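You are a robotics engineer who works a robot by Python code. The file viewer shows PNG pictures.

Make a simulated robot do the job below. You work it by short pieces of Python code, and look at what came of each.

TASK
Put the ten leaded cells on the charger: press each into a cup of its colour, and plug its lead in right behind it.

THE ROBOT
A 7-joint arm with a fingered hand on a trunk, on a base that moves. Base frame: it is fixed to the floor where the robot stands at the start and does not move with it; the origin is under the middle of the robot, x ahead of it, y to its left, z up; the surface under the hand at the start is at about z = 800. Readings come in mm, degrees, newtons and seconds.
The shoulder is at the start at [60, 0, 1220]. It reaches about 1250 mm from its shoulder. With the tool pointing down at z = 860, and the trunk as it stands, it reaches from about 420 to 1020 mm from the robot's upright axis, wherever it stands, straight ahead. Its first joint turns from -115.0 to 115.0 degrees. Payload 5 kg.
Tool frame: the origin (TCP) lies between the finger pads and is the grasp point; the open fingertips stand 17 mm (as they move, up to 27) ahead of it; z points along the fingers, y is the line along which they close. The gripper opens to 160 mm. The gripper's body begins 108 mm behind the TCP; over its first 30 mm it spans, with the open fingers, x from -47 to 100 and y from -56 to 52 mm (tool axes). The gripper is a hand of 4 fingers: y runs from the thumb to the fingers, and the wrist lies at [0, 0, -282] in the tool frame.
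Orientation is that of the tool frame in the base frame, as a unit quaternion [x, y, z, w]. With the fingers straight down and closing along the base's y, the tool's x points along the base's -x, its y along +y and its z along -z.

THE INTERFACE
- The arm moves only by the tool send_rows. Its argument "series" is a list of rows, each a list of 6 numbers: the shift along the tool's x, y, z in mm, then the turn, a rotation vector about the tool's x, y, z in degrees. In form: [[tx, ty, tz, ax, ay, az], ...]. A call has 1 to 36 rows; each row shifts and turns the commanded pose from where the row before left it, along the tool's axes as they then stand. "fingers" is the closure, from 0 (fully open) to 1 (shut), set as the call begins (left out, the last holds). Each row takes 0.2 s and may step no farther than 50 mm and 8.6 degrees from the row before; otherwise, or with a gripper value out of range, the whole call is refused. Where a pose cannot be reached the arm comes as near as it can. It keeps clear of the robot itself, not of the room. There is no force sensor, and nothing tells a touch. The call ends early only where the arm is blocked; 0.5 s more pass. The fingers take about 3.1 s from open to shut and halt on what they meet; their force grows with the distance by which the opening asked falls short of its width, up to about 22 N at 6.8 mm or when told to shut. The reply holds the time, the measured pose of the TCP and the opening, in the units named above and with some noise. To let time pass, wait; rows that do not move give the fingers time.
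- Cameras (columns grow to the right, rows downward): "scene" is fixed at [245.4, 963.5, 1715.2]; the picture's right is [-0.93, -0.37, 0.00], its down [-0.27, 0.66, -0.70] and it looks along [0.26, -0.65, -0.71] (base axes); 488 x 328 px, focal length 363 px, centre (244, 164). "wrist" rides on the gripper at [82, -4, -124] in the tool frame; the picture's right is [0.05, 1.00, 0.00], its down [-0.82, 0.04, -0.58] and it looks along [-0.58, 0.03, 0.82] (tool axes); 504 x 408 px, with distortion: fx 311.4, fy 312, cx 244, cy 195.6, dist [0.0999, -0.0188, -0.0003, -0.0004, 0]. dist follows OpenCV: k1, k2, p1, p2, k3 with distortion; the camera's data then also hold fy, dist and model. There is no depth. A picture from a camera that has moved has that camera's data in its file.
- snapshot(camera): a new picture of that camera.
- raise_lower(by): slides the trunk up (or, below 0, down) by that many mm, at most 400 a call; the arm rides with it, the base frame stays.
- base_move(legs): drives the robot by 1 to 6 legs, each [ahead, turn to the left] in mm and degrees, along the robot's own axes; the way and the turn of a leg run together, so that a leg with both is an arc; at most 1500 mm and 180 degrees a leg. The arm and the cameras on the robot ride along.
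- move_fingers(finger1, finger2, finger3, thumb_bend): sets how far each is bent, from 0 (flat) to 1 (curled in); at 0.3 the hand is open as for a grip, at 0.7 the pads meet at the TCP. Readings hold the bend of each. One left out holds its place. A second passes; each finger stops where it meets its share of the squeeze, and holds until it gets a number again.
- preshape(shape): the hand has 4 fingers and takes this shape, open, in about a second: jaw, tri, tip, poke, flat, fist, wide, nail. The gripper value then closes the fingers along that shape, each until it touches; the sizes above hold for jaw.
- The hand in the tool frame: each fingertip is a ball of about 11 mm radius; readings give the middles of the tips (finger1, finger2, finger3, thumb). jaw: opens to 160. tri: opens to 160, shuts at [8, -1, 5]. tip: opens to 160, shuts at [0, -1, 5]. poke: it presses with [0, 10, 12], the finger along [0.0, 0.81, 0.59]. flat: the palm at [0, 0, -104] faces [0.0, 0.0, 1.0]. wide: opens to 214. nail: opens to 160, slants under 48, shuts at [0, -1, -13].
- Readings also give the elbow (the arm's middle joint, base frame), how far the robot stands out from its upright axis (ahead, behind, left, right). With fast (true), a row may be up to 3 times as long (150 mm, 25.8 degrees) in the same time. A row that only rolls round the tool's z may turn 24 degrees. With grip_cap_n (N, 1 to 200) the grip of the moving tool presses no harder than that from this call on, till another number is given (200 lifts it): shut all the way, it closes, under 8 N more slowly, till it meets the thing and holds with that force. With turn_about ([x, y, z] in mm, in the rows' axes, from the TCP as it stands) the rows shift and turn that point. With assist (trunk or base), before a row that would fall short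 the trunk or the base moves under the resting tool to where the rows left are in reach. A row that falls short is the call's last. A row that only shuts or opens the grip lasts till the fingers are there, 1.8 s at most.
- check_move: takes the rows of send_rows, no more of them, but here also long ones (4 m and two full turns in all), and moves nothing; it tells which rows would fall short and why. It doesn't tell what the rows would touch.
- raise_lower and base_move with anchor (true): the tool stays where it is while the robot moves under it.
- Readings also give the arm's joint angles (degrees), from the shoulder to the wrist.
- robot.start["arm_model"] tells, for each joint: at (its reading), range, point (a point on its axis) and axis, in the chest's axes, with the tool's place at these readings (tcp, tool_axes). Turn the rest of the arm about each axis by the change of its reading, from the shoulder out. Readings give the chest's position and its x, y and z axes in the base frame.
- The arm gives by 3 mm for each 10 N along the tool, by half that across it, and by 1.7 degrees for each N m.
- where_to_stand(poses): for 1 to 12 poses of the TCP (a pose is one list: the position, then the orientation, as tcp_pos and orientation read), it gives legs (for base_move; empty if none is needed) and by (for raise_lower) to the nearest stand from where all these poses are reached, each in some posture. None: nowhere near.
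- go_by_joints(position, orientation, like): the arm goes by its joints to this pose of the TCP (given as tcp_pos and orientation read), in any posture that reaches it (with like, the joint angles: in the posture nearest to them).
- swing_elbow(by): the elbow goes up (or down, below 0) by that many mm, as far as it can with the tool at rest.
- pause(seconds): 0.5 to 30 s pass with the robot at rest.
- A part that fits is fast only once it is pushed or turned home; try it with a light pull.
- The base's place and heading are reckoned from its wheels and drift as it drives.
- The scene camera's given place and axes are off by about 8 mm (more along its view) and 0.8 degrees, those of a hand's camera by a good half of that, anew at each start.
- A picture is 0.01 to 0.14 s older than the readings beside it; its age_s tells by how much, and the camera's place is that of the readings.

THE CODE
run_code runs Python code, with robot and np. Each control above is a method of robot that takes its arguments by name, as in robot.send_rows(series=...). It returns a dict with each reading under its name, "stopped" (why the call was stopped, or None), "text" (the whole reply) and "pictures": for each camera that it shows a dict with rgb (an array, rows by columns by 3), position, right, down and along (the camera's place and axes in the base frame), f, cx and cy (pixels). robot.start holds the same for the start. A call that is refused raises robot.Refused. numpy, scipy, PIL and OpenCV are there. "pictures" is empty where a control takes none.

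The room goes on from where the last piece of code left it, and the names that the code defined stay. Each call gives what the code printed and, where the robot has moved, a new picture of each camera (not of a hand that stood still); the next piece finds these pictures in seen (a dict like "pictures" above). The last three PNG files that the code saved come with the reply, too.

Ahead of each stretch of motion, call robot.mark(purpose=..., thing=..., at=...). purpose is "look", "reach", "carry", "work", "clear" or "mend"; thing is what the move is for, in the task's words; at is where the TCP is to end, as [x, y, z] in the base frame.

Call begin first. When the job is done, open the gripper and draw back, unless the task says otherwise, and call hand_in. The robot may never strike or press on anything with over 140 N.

Request:
begin()

```text
The code runs in /workdir/runs/start0.
clock: 0.0
tcp_pos: [597.7, 111.2, 1048.7]
orientation: [0.0, 1.0, -0.001, 0.0]
width: 160.1
shape: jaw
bend: [0.3, 0.3, 0.3, 0.3]
fingertips: [[30.2, 89.6, 6.5], [-0.4, 90.0, 6.6], [-29.2, 89.9, 6.8], [-0.5, -91.2, 4.6]]
joint angles: [-5.7, 22.4, 7.1, 119.4, -4.5, 38.4, -74.2]
elbow: [287.0, 27.0, 1665.9]
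trunk travel left (down, up): [-575.0, 415.0]
robot x, y, heading: [1.8, 0.3, 0.1]
stands out: [661.0, 310.0, 350.0, 350.0]
chest position: [-0.0, 0.4, 1219.9]
chest axes: [[1.0, 0.0, -0.0001], [0.0, 1.0, -0.0001], [0.0001, 0.0001, 1.0]]
at 0 s; pictures: scene, wrist
```

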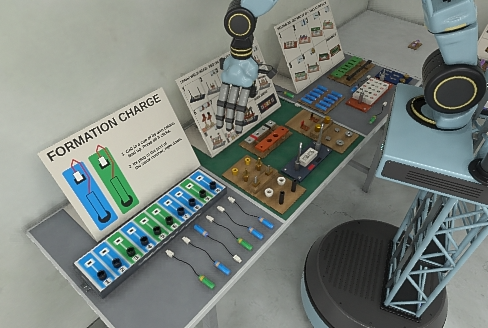

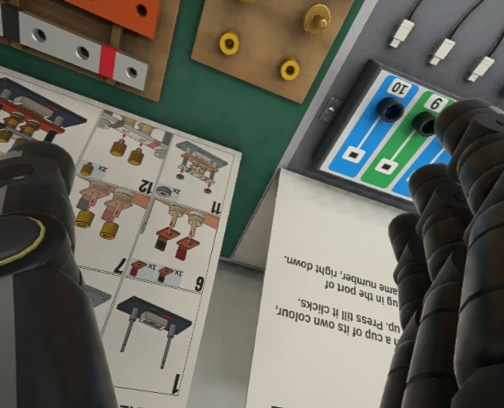

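```python
import numpy as np, cv2, json
from PIL import Image
print(robot.start.keys())
for k,v in robot.start.items():
    if k!='pictures': print(k, v)
for c,p in robot.start['pictures'].items():
    print(c,{k:v for k,v in p.items() if k!='rgb'})
sc=robot.start['pictures']['scene']['rgb']
Image.fromarray(sc).resize((488*3,328*3),Image.LANCZOS).save('s.png')
Image.fromarray(sc[150:320,60:300]).resize((240*6,170*6),Image.LANCZOS).save('s2.png')
Image.fromarray(robot.start['pictures']['wrist']['rgb']).resize((504*3,408*3),Image.LANCZOS).save('w.png')
```

```text
dict_keys(['stopped', 'text', 'clock', 'tcp_pos', 'orientation', 'width', 'shape', 'bend', 'fingertips', 'joint angles', 'elbow', 'trunk travel left (down, up)', 'robot x, y, heading', 'stands out', 'chest position', 'chest axes', 'pictures', 'arm_model'])
stopped None
text clock: 0.0
tcp_pos: [597.7, 111.2, 1048.7]
orientation: [0.0, 1.0, -0.001, 0.0]
width: 160.1
shape: jaw
bend: [0.3, 0.3, 0.3, 0.3]
fingertips: [[30.2, 89.6, 6.5], [-0.4, 90.0, 6.6], [-29.2, 89.9, 6.8], [-0.5, -91.2, 4.6]]
joint angles: [-5.7, 22.4, 7.1, 119.4, -4.5, 38.4, -74.2]
elbow: [287.0, 27.0, 1665.9]
trunk travel left (down, up): [-575.0, 415.0]
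robot x, y, heading: [1.8, 0.3, 0.1]
stands out: [661.0, 310.0, 350.0, 350.0]
chest position: [-0.0, 0.4, 1219.9]
chest axes: [[1.0, 0.0, -0.0001], [0.0, 1.0, -0.0001], [0.0001, 0.0001, 1.0]]
clock 0.0
tcp_pos [597.7, 111.2, 1048.7]
orientation [0.0, 1.0, -0.001, 0.0]
width 160.1
shape jaw
bend [0.3, 0.3, 0.3, 0.3]
fingertips [[30.2, 89.6, 6.5], [-0.4, 90.0, 6.6], [-29.2, 89.9, 6.8], [-0.5, -91.2, 4.6]]
joint angles [-5.7, 22.4, 7.1, 119.4, -4.5, 38.4, -74.2]
elbow [287.0, 27.0, 1665.9]
trunk travel left (down, up) [-575.0, 415.0]
robot x, y, heading [1.8, 0.3, 0.1]
stands out [661.0, 310.0, 350.0, 350.0]
chest position [-0.0, 0.4, 1219.9]
chest axes [[1.0, 0.0, -0.0001], [0.0, 1.0, -0.0001], [0.0001, 0.0001, 1.0]]
arm_model {'at': [-5.7, 22.38, 7.12, 119.42, -4.45, 38.43, -74.22], 'range': [[-112.0, 112.0], [-18.0, 155.0], [-147.0, 147.0], [2.0, 147.0], [-164.0, 164.0], [-115.0, 115.0], [-172.0, 172.0]], 'point': [[59.9, -0.1, -99.9], [59.9, -0.1, 0.1], [116.6, 5.5, 138.6], [287.9, 28.0, 445.4], [409.5, 58.8, 356.6], [597.1, 111.5, 111.2], [597.1, 111.4, 41.2]], 'axis': [[0.0001, 0.0001, -1.0], [-0.0993, 0.9951, 0.0001], [0.3788, 0.0377, 0.9247], [-0.2126, 0.976, 0.0473], [0.5984, 0.1683, -0.7833], [-0.272, 0.9623, -0.001], [0.0004, -0.0009, -1.0]], 'slides': [False, False, False, False, False, False, False], 'tcp': [597.2, 111.3, -170.5], 'tool_axes': [[-1.0, 0.0, -0.0004], [0.0, 1.0, -0.0009], [0.0004, -0.0009, -1.0]]}
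scene {'position': array([ 245.4,  963.5, 1715.2]), 'right': array([-0.928 , -0.3726,  0.    ]), 'down': array([-0.2657,  0.6617, -0.7011]), 'along': array([ 0.2613, -0.6506, -0.7131]), 'f': 363.1, 'cx': 244.0, 'cy': 164.0, 'age_s': 0.073}
wrist {'position': array([ 515.1,  104.2, 1172.9]), 'right': array([-0.0513,  0.9987, -0.0027]), 'down': array([0.8158, 0.0434, 0.5766]), 'along': array([ 0.5759,  0.0274, -0.8171]), 'f': 311.4, 'cx': 244.0, 'cy': 195.6, 'fy': 312.0, 'dist': array([ 0.0999, -0.0188, -0.0003, -0.0004,  0.    ]), 'model': 'radial', 'age_s': 0.032}
at 0 s; pictures: s.png, s2.png, w.png
```

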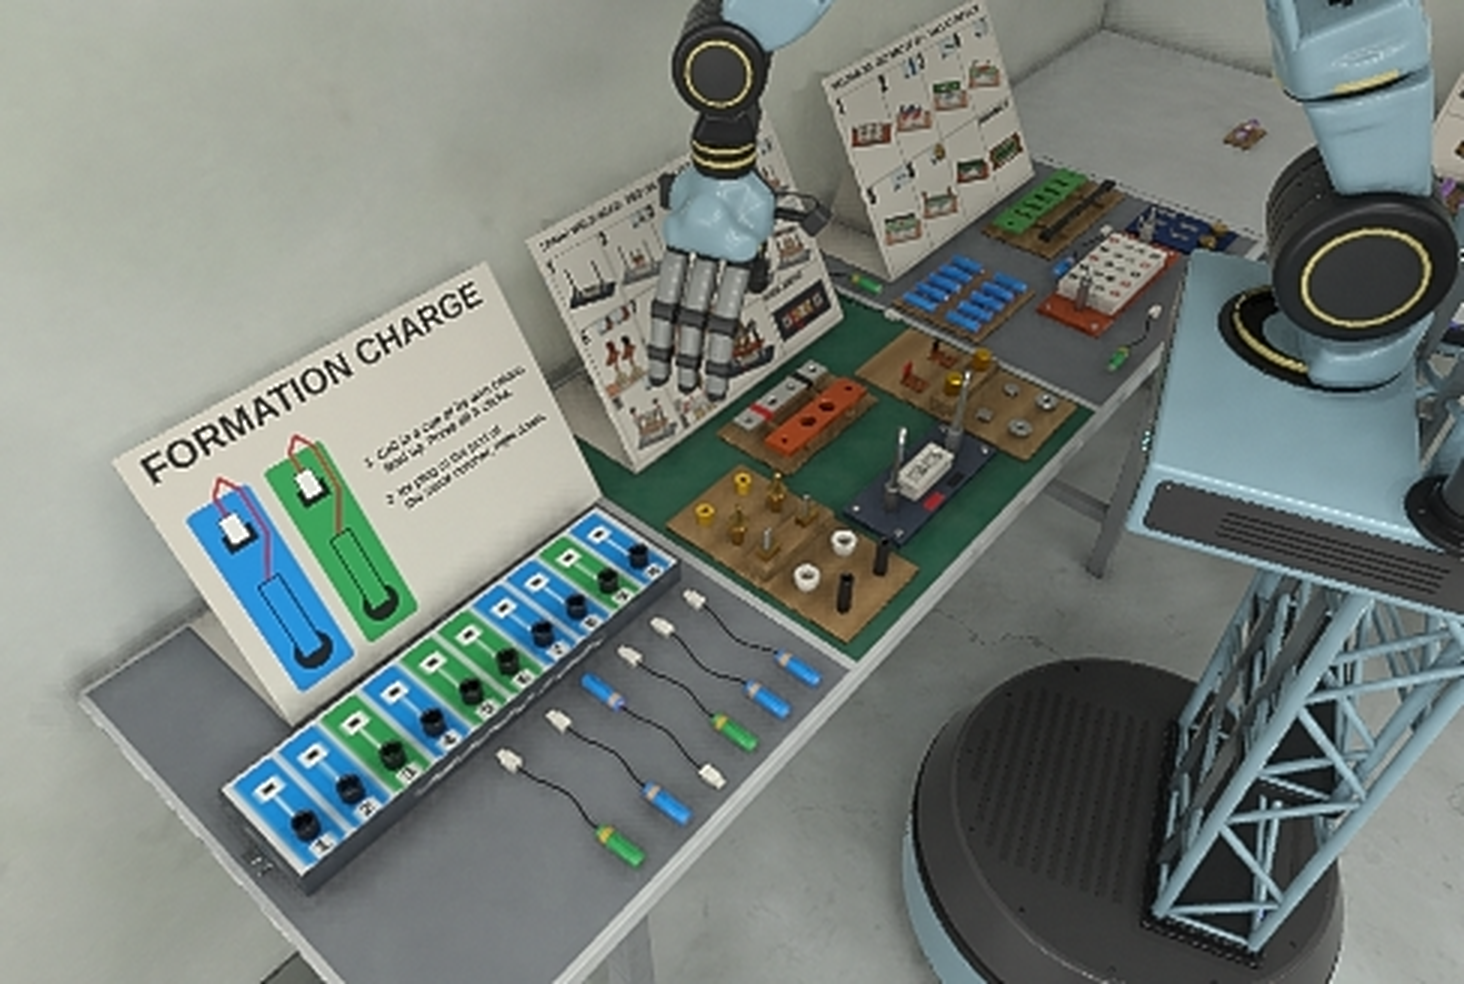

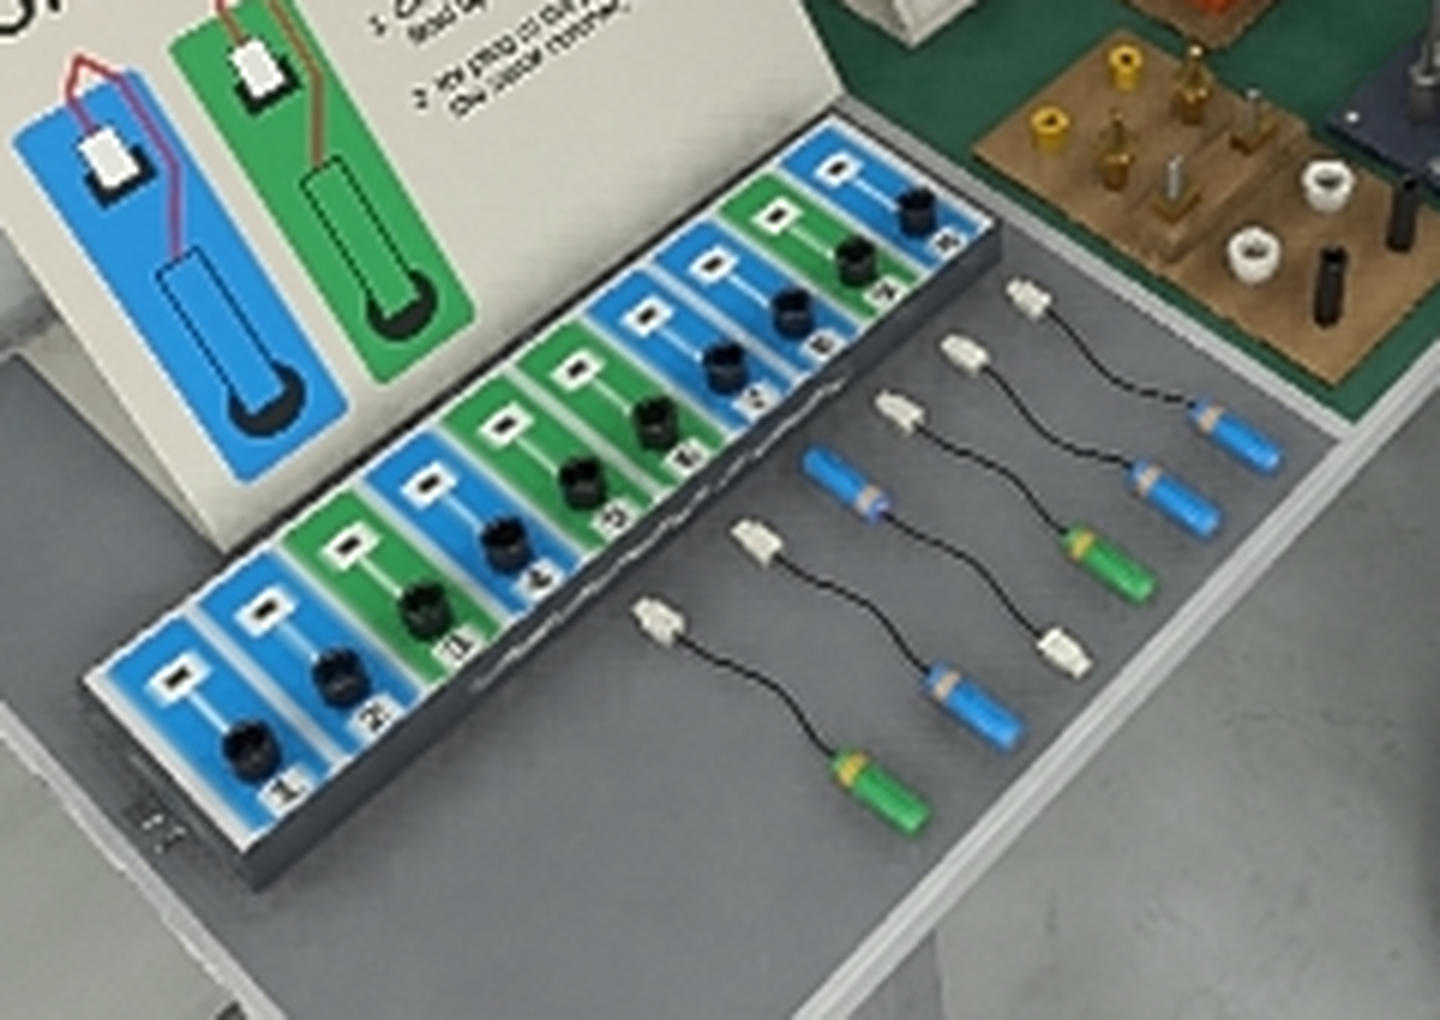

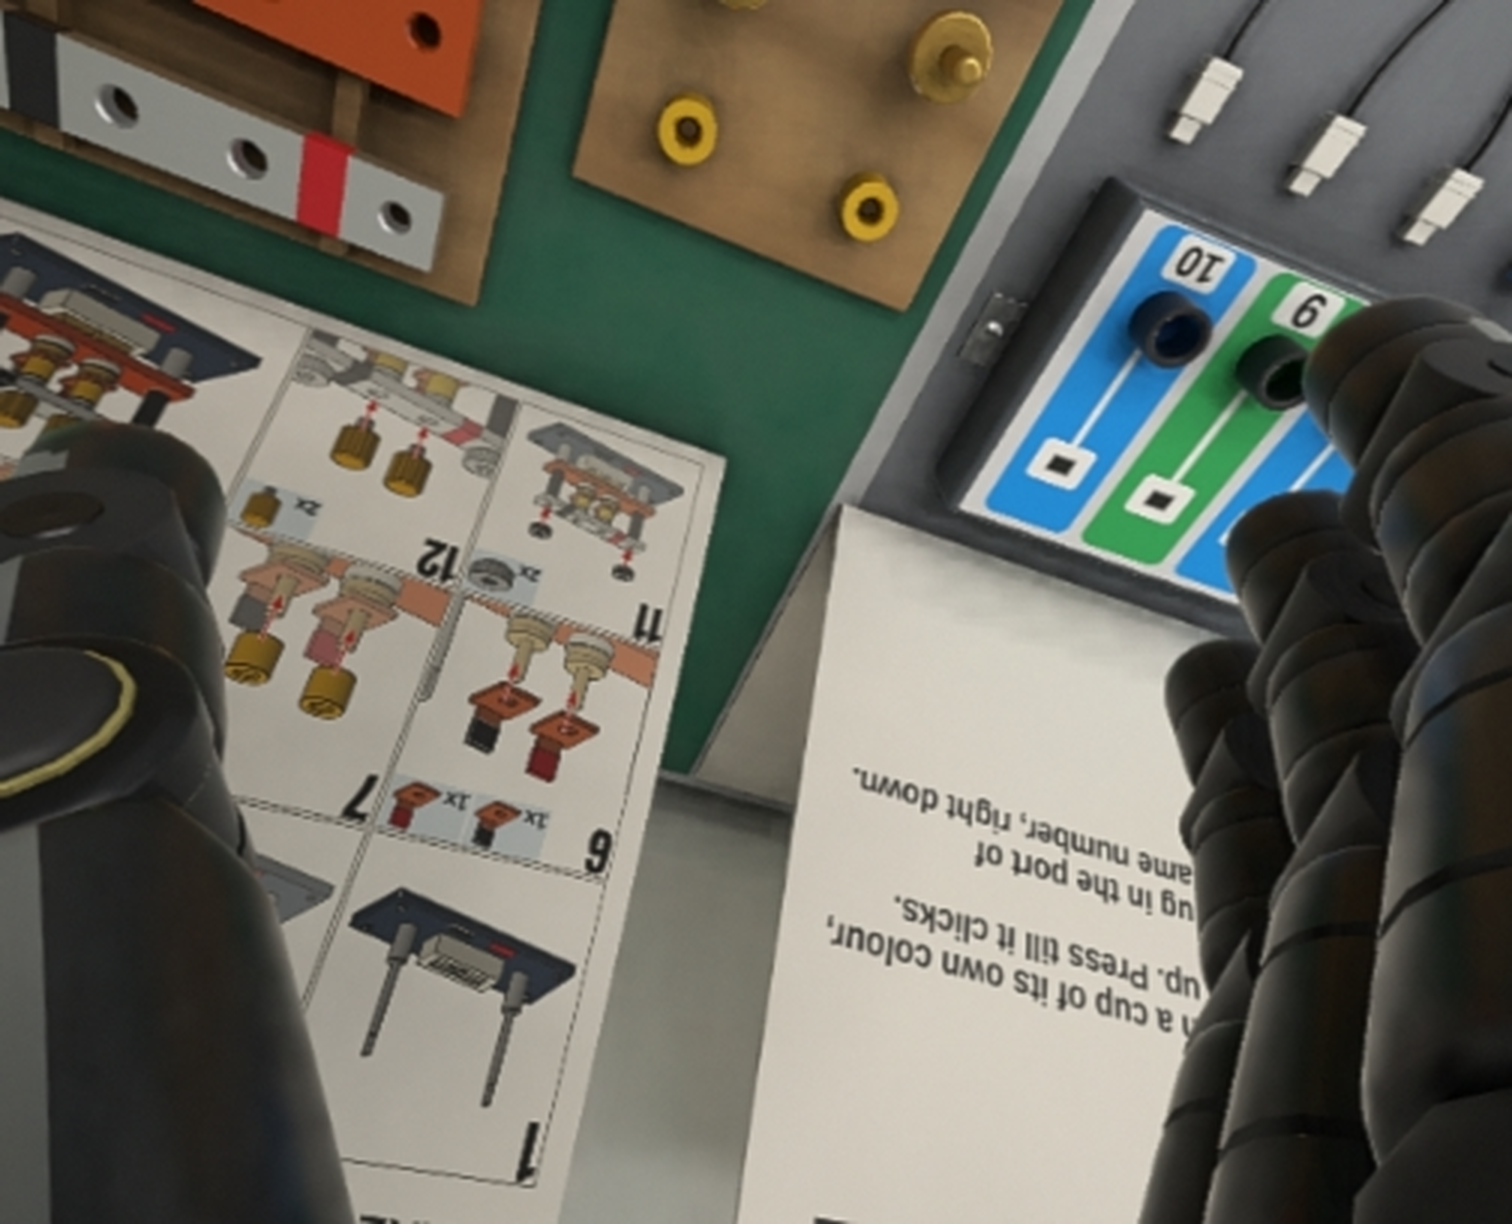

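```python
import time, datetime
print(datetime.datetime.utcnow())
from scipy.spatial.transform import Rotation as Rot
def snap(cam,n=1):
    ps=[robot.snapshot(camera=cam)['pictures'][cam] for _ in range(n)]
    p=dict(ps[-1]); p['rgb']=np.mean([q['rgb'].astype(np.float32) for q in ps],0)
    p['position']=np.mean([q['position'] for q in ps],0)
    for k in ('right','down','along'):
        v=np.mean([q[k] for q in ps],0); p[k]=v/np.linalg.norm(v)
    return p
def u8(a): return np.clip(a,0,255).astype(np.uint8)
def crop(p,x0,y0,x1,y1,s,name):
    a=u8(p['rgb'] if isinstance(p,dict) else p)[y0:y1,x0:x1]
    Image.fromarray(a).resize(((x1-x0)*s,(y1-y0)*s),Image.BICUBIC).save(name)
def proj(p,X):
    X=np.asarray(X,float); d=X-p['position']
    x=d@p['right']; y=d@p['down']; z=d@p['along']
    x=x/z;y=y/z
    if 'dist' in p:
        k1,k2,p1,p2,k3=p['dist']; r2=x*x+y*y
        f=1+k1*r2+k2*r2*r2+k3*r2**3
        x,y=x*f+2*p1*x*y+p2*(r2+2*x*x), y*f+p1*(r2+2*y*y)+2*p2*x*y
    return np.stack([p['f']*x+p['cx'],p.get('fy',p['f'])*y+p['cy']],-1)
def ray(p,uv):
    uv=np.asarray(uv,float)
    x=(uv[...,0]-p['cx'])/p['f']; y=(uv[...,1]-p['cy'])/p.get('fy',p['f'])
    if 'dist' in p:
        k1,k2,p1,p2,k3=p['dist']; x0,y0=x.copy(),y.copy()
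        for _ in range(20):
            r2=x*x+y*y; f=1+k1*r2+k2*r2*r2+k3*r2**3
            x=(x0-(2*p1*x*y+p2*(r2+2*x*x)))/f; y=(y0-(p1*(r2+2*y*y)+2*p2*x*y))/f
    d=x[...,None]*p['right']+y[...,None]*p['down']+p['along']
    return d/np.linalg.norm(d,axis=-1,keepdims=True)
def hit(p,uv,z):
    d=ray(p,uv); t=(z-p['position'][2])/d[...,2]
    return p['position']+d*t[...,None]
S0=snap('scene',12)
W0=snap('wrist',6)
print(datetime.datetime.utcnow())
r=robot.snapshot(camera='scene'); print(r['text'])
crop(S0,260,20,488,150,6,'a.png')
# top view
xs=np.arange(1100,-700,-1.5); ys=np.arange(1000,-1500,-1.5)
X=np.stack(np.broadcast_arrays(xs[:,None],ys[None,:],800.),-1)
uv=proj(S0,X).astype(np.float32)
top=cv2.remap(u8(S0['rgb']),uv[...,0],uv[...,1],cv2.INTER_CUBIC)
for x in range(-600,1100,200):
    i=int((1100-x)/1.5); cv2.line(top,(0,i),(top.shape[1],i),(255,255,0),1); cv2.putText(top,str(x),(0,i),0,0.5,(255,0,0))
for y in range(-1400,1000,200):
    j=int((1000-y)/1.5); cv2.line(top,(j,0),(j,top.shape[0]),(255,255,0),1); cv2.putText(top,str(y),(j,15),0,0.5,(255,0,0))
Image.fromarray(top).save('top.png')
```

```text
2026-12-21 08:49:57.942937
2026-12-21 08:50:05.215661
taken
at 0 s; pictures: a.png, top.png
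```

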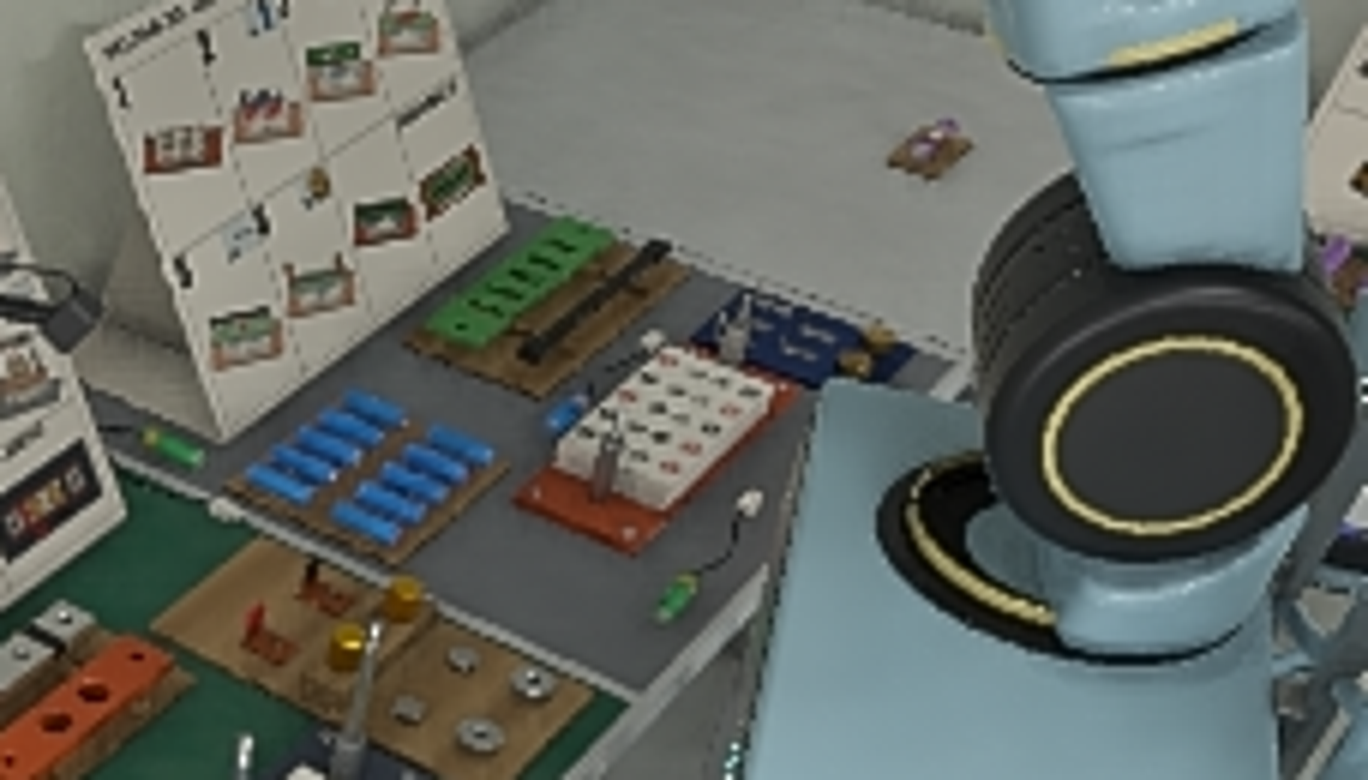

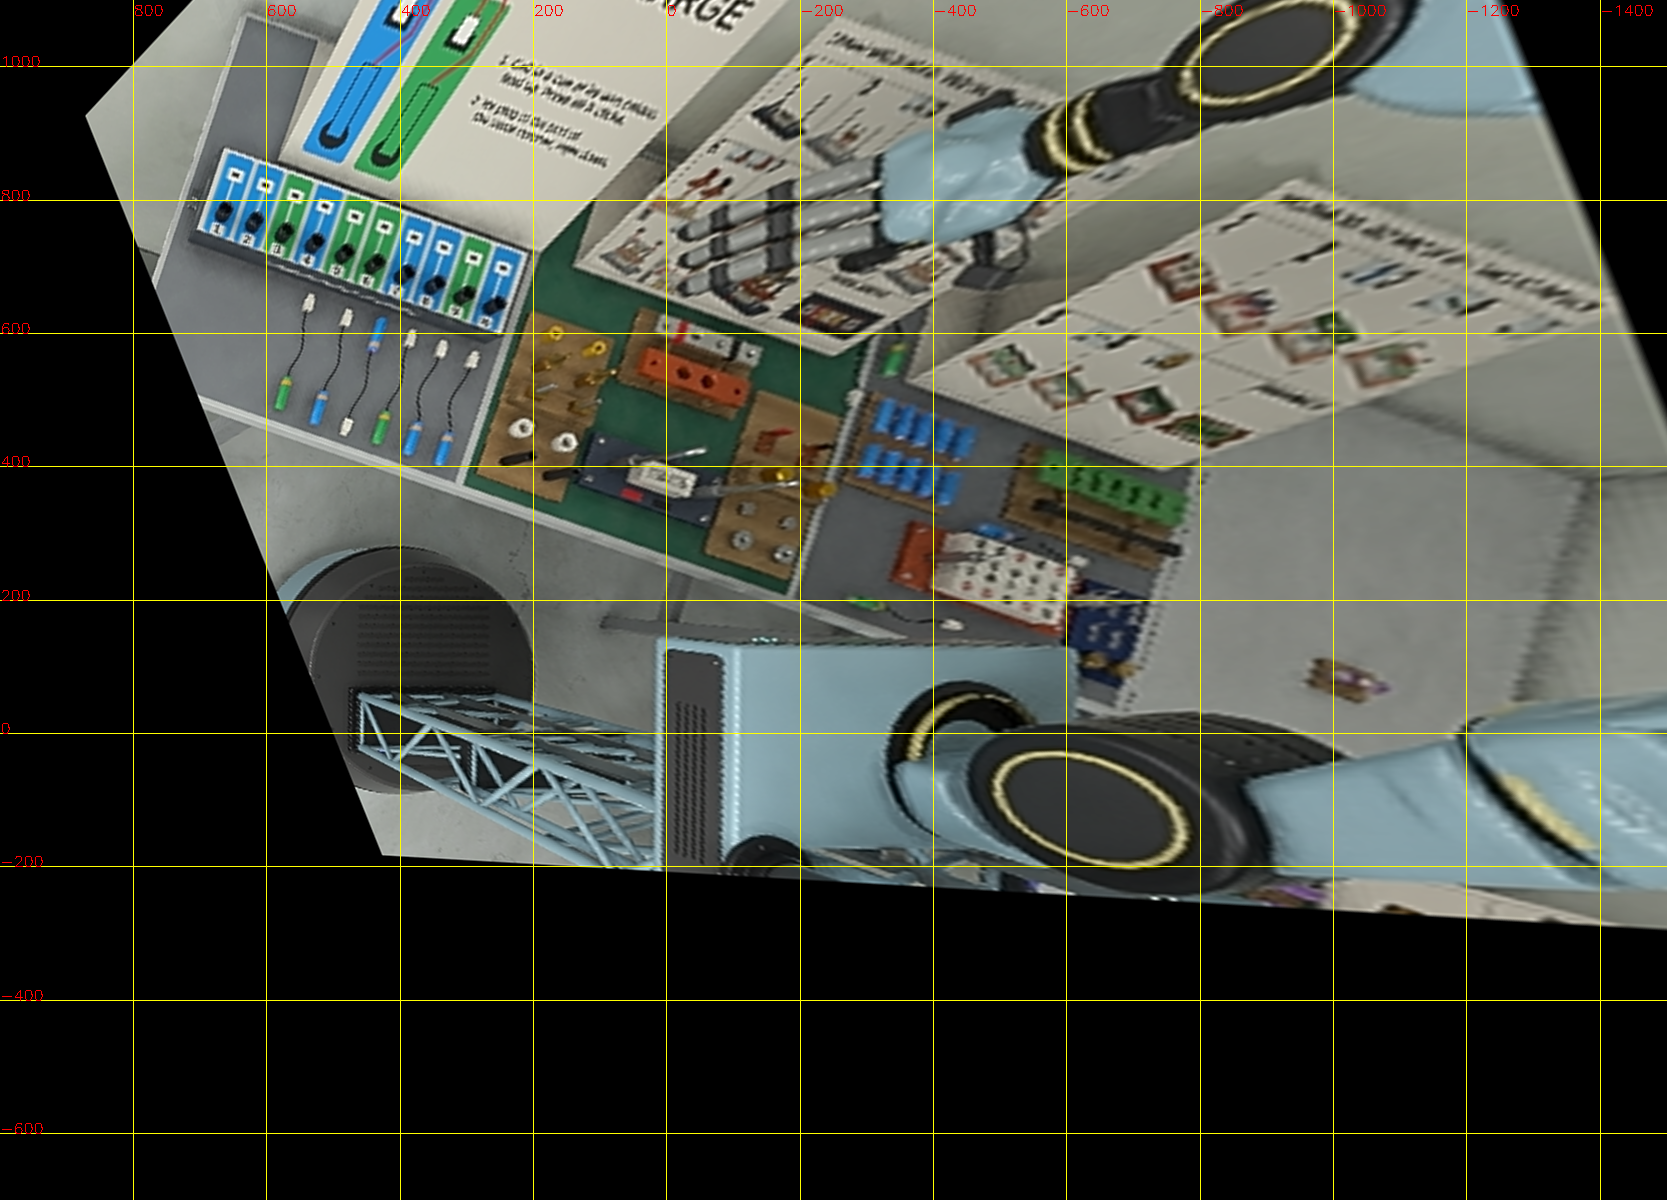

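```python
for i in range(5):
    r=robot.snapshot(camera='wrist'); p=r['pictures']['wrist']; print(list(r.keys()), p['position'],p['right'],p['along'],p['age_s'])
print(np.std([robot.snapshot(camera='wrist')['pictures']['wrist']['rgb'].astype(float) for _ in range(4)],0).mean())
crop(W0,300,0,504,220,6,'a.png')
crop(S0,60,150,300,320,6,'b.png')
import os; print(os.listdir('.'), os.cpu_count())
```

```text
['stopped', 'text', 'taken', 'pictures'] [ 515.1  104.2 1172.9] [-0.0513  0.9987 -0.0027] [ 0.5759  0.0274 -0.8171] 0.032
['stopped', 'text', 'taken', 'pictures'] [ 515.1  104.2 1172.9] [-0.0513  0.9987 -0.0027] [ 0.5759  0.0274 -0.8171] 0.032
['stopped', 'text', 'taken', 'pictures'] [ 515.1  104.2 1172.9] [-0.0513  0.9987 -0.0027] [ 0.5759  0.0274 -0.8171] 0.032
['stopped', 'text', 'taken', 'pictures'] [ 515.1  104.2 1172.9] [-0.0513  0.9987 -0.0027] [ 0.5759  0.0274 -0.8171] 0.032
['stopped', 'text', 'taken', 'pictures'] [ 515.1  104.2 1172.9] [-0.0513  0.9987 -0.0027] [ 0.5759  0.0274 -0.8171] 0.032
1.5274188535266666
['now.json', '.link', '.new', 'a.png', 'top.png', '.mark', 's.png', 'w.png', '.shown', 's2.png', 'printed.txt', 'pics', 'b.png'] 2
at 0 s; pictures: a.png, b.png
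```

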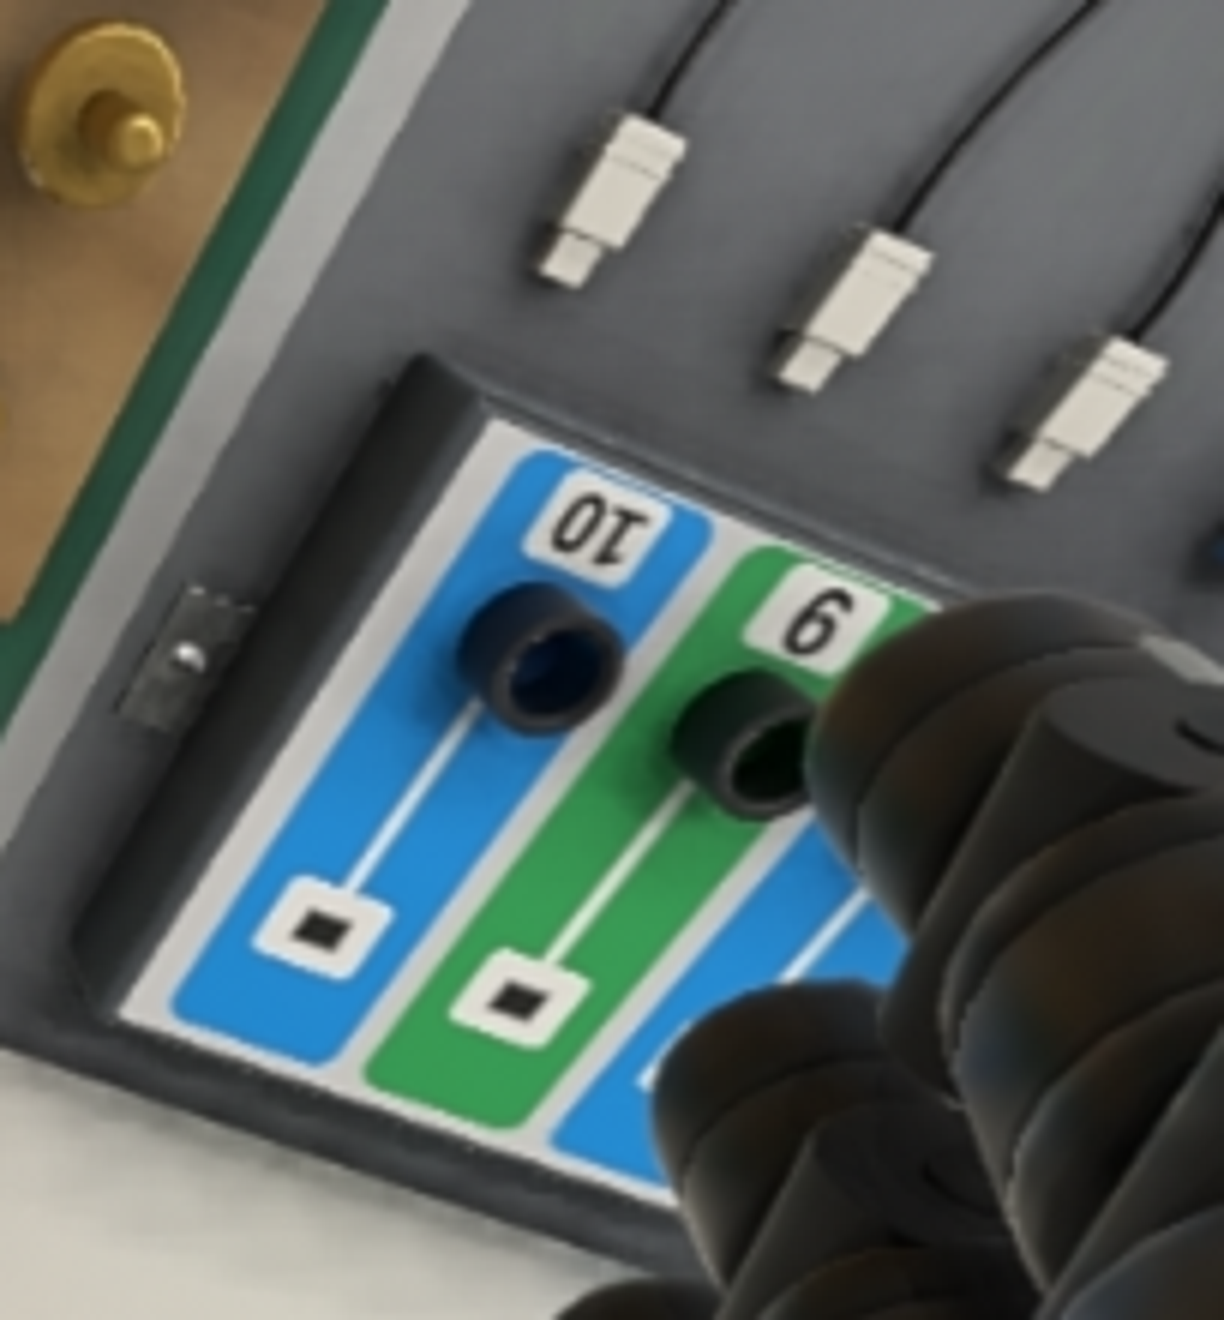

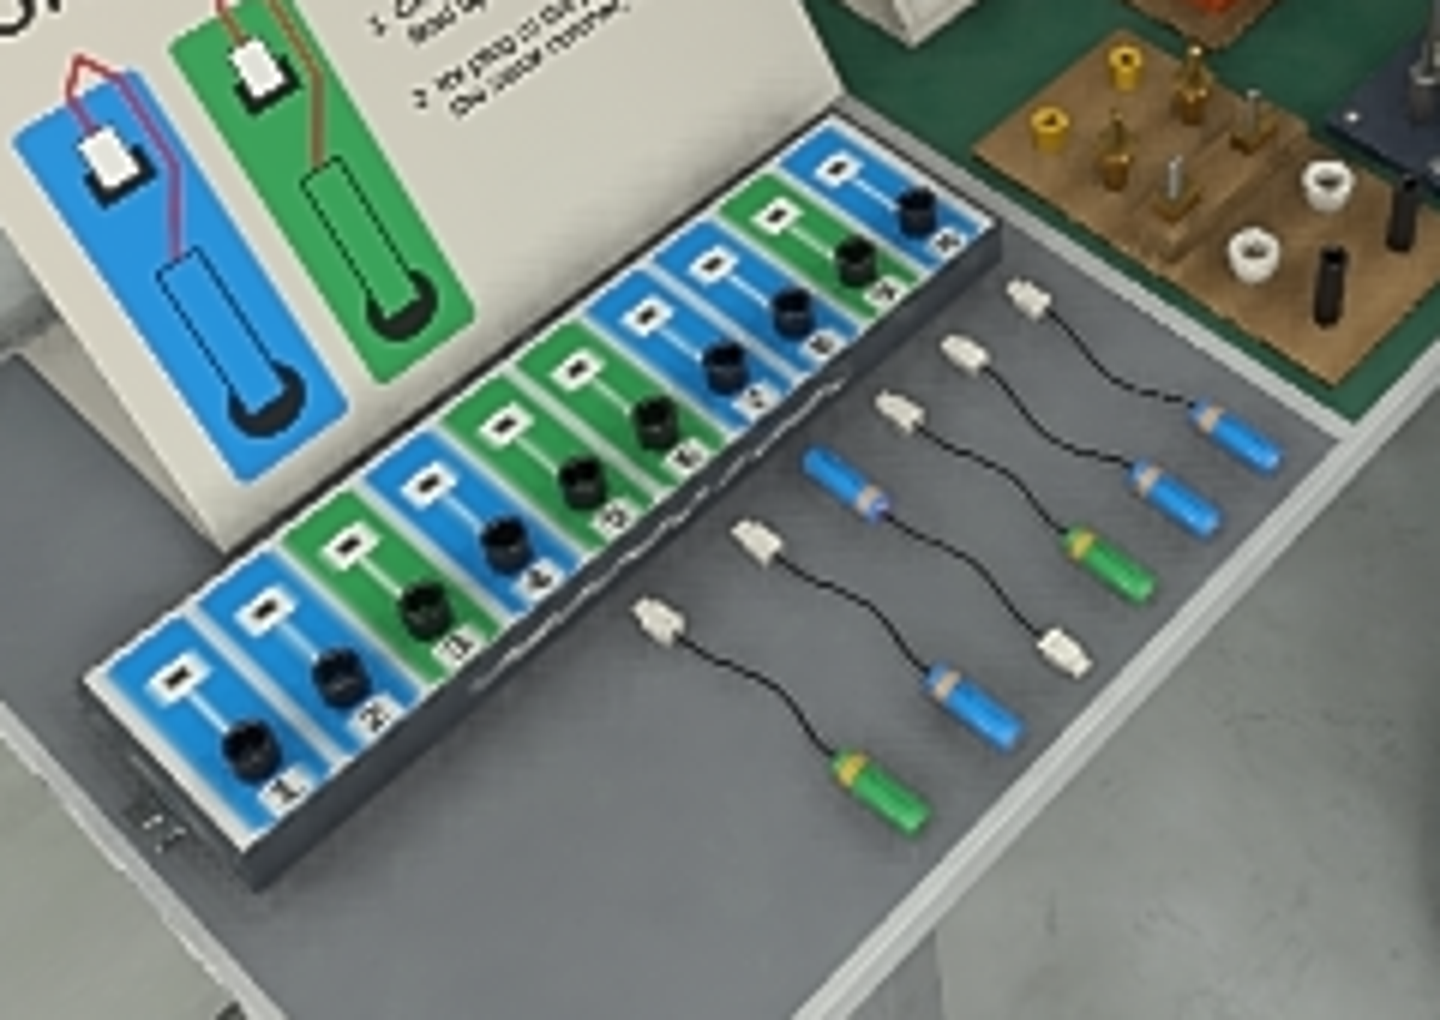

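```python
np.set_printoptions(precision=2,suppress=True,linewidth=160)
def px(X,Y,x0,y0,s): return np.array([x0+(X+.5)/s-.5,y0+(Y+.5)/s-.5])
def tri(obs):
    A=np.zeros((3,3));b=np.zeros(3)
    for p,uv in obs:
        d=ray(p,uv);M=np.eye(3)-np.outer(d,d);A+=M;b+=M@p['position']
    X=np.linalg.solve(A,b)
    return X,[np.round(proj(p,X)-uv,1) for p,uv in obs]
for n,w,s in [('port10',(322,930),(836,169)),('port9',(517,1001),(775,216)),('cup10',(561,672),(917,203)),('plugA',(620,190),(1030,295)),('plugB',(862,305),(966,350)),('plugC',(1095,410),(900,408)),('cornerF',(497,418),(993,222)),('cornerB',(120,1015),(836,116))]:
    print(n,tri([(W0,px(*w,300,0,6)),(S0,px(*s,60,150,6))]))
ports=[(176,678),(265,610),(349,546),(429,484),(505,426),(577,370),(647,316),(713,264),(775,216),(836,169)]
P=np.array([hit(S0,px(*s,60,150,6),835) for s in ports]);print(P,np.linalg.norm(np.diff(P,axis=0),axis=1),np.degrees(np.arctan2(*(P[0]-P[-1])[[0,1]])))
for n,a,b in [('A',(1200,410),(1278,462)),('B',(1137,473),(1216,527)),('C',(1070,538),(1150,594)),('D',(884,510),(806,457)),('E',(932,673),(1018,738)),('F',(840,760),(925,822))]:
    A=hit(S0,px(*a,60,150,6),807);B=hit(S0,px(*b,60,150,6),807);print(n,A,B,np.linalg.norm(A-B),np.degrees(np.arctan2(*(A-B)[[1,0]])))
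# sign corners
print(hit(S0,px(228,552,60,150,6),800),hit(S0,px(840,95,60,150,6),800))
print(tri([(W0,px(840,505,0,0,3)),(S0,px(600,497,0,0,3))]))
```

```text
port10 (array([696.62, 253.42, 809.57]), [array([ 0.2, -1.8]), array([-0.6, -0.4])])
port9 (array([711.05, 298.52, 811.28]), [array([ 0.2, -1.8]), array([-0.6, -0.4])])
cup10 (array([633.86, 274.94, 828.72]), [array([ 0.1, -1.2]), array([-0.4, -0.2])])
plugA (array([565.02, 277.77, 783.47]), [array([-0.1,  1. ]), array([0.3, 0.1])])
plugB (array([581.66, 326.74, 785.56]), [array([-0.1,  0.4]), array([0.1, 0.1])])
plugC (array([597.78, 375.27, 787.26]), [array([ 0. , -0.1]), array([-0.,  0.])])
cornerF (array([596.24, 257.45, 809.7 ]), [array([ 0. , -0.1]), array([-0., -0.])])
cornerB (array([717.77, 214.88, 808.8 ]), [array([ 0.4, -3.1]), array([-1. , -0.7])])
[[815.85 659.73 835.  ]
 [800.44 616.37 835.  ]
 [785.12 573.51 835.  ]
 [770.17 530.23 835.  ]
 [755.   487.62 835.  ]
 [740.33 444.87 835.  ]
 [725.28 401.68 835.  ]
 [710.82 358.53 835.  ]
 [696.38 316.78 835.  ]
 [681.5  274.15 835.  ]] [46.02 45.52 45.79 45.22 45.2  45.74 45.51 44.18 45.15] 19.21012584400637
A [447.68 331.89 807.  ] [400.53 347.24 807.  ] 49.58525188431477 -18.02971343883899
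B [463.55 379.62 807.  ] [416.37 394.56 807.  ] 49.49229071552201 -17.57037103579769
C [480.05 426.86 807.  ] [432.83 441.34 807.  ] 49.38724537709803 -17.052433322009048
D [570.9  446.09 807.  ] [620.88 432.47 807.  ] 51.798609088973414 164.76418960599963
E [511.36 517.77 807.  ] [461.47 532.83 807.  ] 52.11036957548273 -16.797372548799093
F [531.26 572.37 807.  ] [483.41 584.7  807.  ] 49.41872674518724 -14.439308923535396
[859.21 582.79 800.  ] [723.29 193.28 800.  ]
(array([741.43, 167.7 , 771.92]), [array([ 0.2, -2.2]), array([-0.7, -0.5])])
at 0 s; pictures: none, as the robot has not moved
```

```python
import pickle
R0=np.diag([-1.,1,-1])
def Rz(a): return Rot.from_euler('z',a,degrees=True).as_matrix()
def Ry(a): return Rot.from_euler('y',a,degrees=True).as_matrix()
def Rx(a): return Rot.from_euler('x',a,degrees=True).as_matrix()
def ori(yaw,tilt,roll=0): return Rz(yaw)@Ry(-tilt)@Rx(roll)@R0
class St: pass
st=St(); st.p=np.array([597.4,111.4,1049.0]); st.R=R0.copy(); st.last=robot.start; st.log=[]
def meas(r=None):
    r=r or st.last
    return np.array(r['tcp_pos'],float),Rot.from_quat(r['orientation']).as_matrix()
def plan(wps,v=42.,w=7.5,p0=None,Rs=None,blend=0.,ease=True,nmin=1):
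    """smooth path through waypoints [(p,R),...]; returns list of poses, one a row"""
    p=st.p if p0 is None else p0; R=st.R if Rs is None else Rs
    P=[p];Q=[R];T=[0.]
    for w_ in wps:
        q,S=w_[0],w_[1]; vv=w_[2] if len(w_)>2 else v
        q=np.asarray(q,float); rv=Rot.from_matrix(Q[-1].T@S).as_rotvec()
        d=max(np.linalg.norm(q-P[-1])/vv,np.degrees(np.linalg.norm(rv))/w,1e-6)
        P.append(q);Q.append(S);T.append(T[-1]+d)
    T=np.array(T)
    def at(s):
        s=min(max(s,0),T[-1]); i=min(np.searchsorted(T,s,side='right')-1,len(T)-2); f=(s-T[i])/(T[i+1]-T[i])
        return P[i]+(P[i+1]-P[i])*f, Q[i]@Rot.from_rotvec(Rot.from_matrix(Q[i].T@Q[i+1]).as_rotvec()*f).as_matrix()
    L=T[-1]
    n=max(nmin,int(np.ceil(L+(1.2 if ease and L>1.2 else 0))))
    wt=np.ones(n)
    if ease and n>=3: wt[0]=wt[-1]=0.4
    ss=np.cumsum(wt)/wt.sum()*L
    out=[]
    for s in ss:
        b=min(blend,s,L-s)
        if b>1e-3:
            sm=[at(s+k*b) for k in (-1,-.5,0,.5,1)]
            out.append((np.mean([a for a,_ in sm],0),Rot.from_matrix([b_ for _,b_ in sm]).mean().as_matrix()))
        else: out.append(at(s))
    return out
def rows_of(poses,p0=None,Rs=None):
    p=st.p if p0 is None else p0; R=st.R if Rs is None else Rs; rows=[]
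    for q,S in poses:
        rows.append([float(x) for x in np.r_[R.T@(q-p),np.degrees(Rot.from_matrix(R.T@S).as_rotvec())]]); p,R=q,S
    return rows
def report(r):
    p,R=meas(r)
    print('t',r['clock'],'stop',r['stopped'],'tcp',p,'err',p-st.p,'rot err',np.degrees(Rot.from_matrix(st.R.T@R).as_rotvec()),'w',r['width'],'J',r['joint angles'])
def run(poses,**kw):
    for i in range(0,len(poses),36):
        ch=poses[i:i+36]
        r=robot.send_rows(series=rows_of(ch),**kw); st.last=r
        st.p,st.R=ch[-1][0].copy(),ch[-1][1].copy(); st.log.append((st.p,st.R,{k:v for k,v in r.items() if k!='pictures'}))
        report(r)
        if r['stopped']:
            print(r['text']); st.p,st.R=meas(r); raise RuntimeError('stopped: '+str(r['stopped']))
    return r
def go(wps,v=42.,w=7.5,blend=0.6,nmin=1,ease=True,**kw): return run(plan(wps,v,w,blend=blend,nmin=nmin,ease=ease),**kw)
def check(wps):
    r=robot.check_move(series=rows_of([(np.asarray(w_[0],float),w_[1]) for w_ in wps])); print(r['text']); return r
V={}
def view(name,n=4,scene=False):
    p=snap('wrist',n); p['cmd']=(st.p.copy(),st.R.copy()); p['meas']=meas(); p['tips']=np.array(st.last['fingertips']); p['width']=st.last['width']
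    if scene: p['scene']=snap('scene',n)
    V[name]=p; return p
def big(p,name,s=3): 
    h,w=p['rgb'].shape[:2]; crop(p,0,0,w,h,s,name)
W0['cmd']=(st.p.copy(),st.R.copy()); W0['meas']=meas(); W0['tips']=np.array(robot.start['fingertips']); V['w0']=W0
PSI=-19.2
check([((480,330,1000),ori(PSI,-15)),((425,340,795),ori(PSI,-42)),((520,310,1000),ori(PSI,0)),((634,275,850),ori(PSI,48)),((780,680,850),ori(PSI,48))])
robot.mark(purpose='reach',thing='blue leaded cell',at=[425,340,795])
r=robot.preshape(shape='tip'); st.last=r; print(r['text'])
r=go([((520,310,1010),ori(PSI,-12))],fingers=0.75); print(r['text'])
p=view('w1',scene=True); big(p,'a.png'); big(p['scene'],'b.png')
```

```text
every row is in reach
fingertips at the last pose, as now bent (base frame): [[795.0, 770.0, 823.0], [814.0, 763.0, 845.0], [833.0, 756.0, 867.0], [752.0, 592.0, 847.0]]
clock: 0.9
tcp_pos: [597.7, 111.2, 1048.8]
orientation: [0.0, 1.0, 0.0, 0.0]
width: 160.1
shape: tip
bend: [0.05, 0.3, 0.05, 0.25]
fingertips: [[30.2, 119.8, -10.6], [-0.4, 90.0, 6.6], [-30.1, 119.9, -10.1], [-0.2, -93.2, 4.7]]
joint angles: [-5.7, 22.4, 7.1, 119.4, -4.4, 38.4, -74.2]
elbow: [287.0, 27.0, 1665.9]
trunk travel left (down, up): [-575.0, 415.0]
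robot x, y, heading: [1.8, 0.3, 0.1]
stands out: [661.0, 310.0, 350.0, 350.0]
chest position: [-0.0, 0.4, 1219.9]
chest axes: [[1.0, 0.0, -0.0001], [0.0, 1.0, -0.0001], [0.0001, 0.0001, 1.0]]
t 2.8 stop None tcp [ 519.3  308.8 1009. ] err [-0.7 -1.2 -1. ] rot err [-0.12 -0.11  0.36] w 66.8 J [-20.8, 30.1, 10.6, 114.3, 5.5, 44.0, -44.5]
clock: 2.8
tcp_pos: [519.3, 308.8, 1009.0]
orientation: [0.169, 0.98, 0.018, -0.102]
width: 66.8
shape: tip
bend: [0.05, 0.57, 0.05, 0.49]
fingertips: [[29.9, 118.9, -10.3], [-0.3, 36.0, 5.5], [-29.1, 118.9, -10.8], [-0.1, -53.2, 4.8]]
joint angles: [-20.8, 30.1, 10.6, 114.3, 5.5, 44.0, -44.5]
elbow: [326.0, 109.2, 1631.0]
joints allow a turn about the tool's z of: [270.0, -190.0]
trunk travel left (down, up): [-575.0, 415.0]
robot x, y, heading: [1.8, 0.3, 0.1]
stands out: [642.0, 310.0, 448.0, 350.0]
chest position: [-0.0, 0.3, 1219.9]
chest axes: [[1.0, -0.0001, -0.0001], [0.0001, 1.0, 0.0], [0.0001, 0.0, 1.0]]
at 3 s; pictures: scene, wrist, a.png, b.png
```

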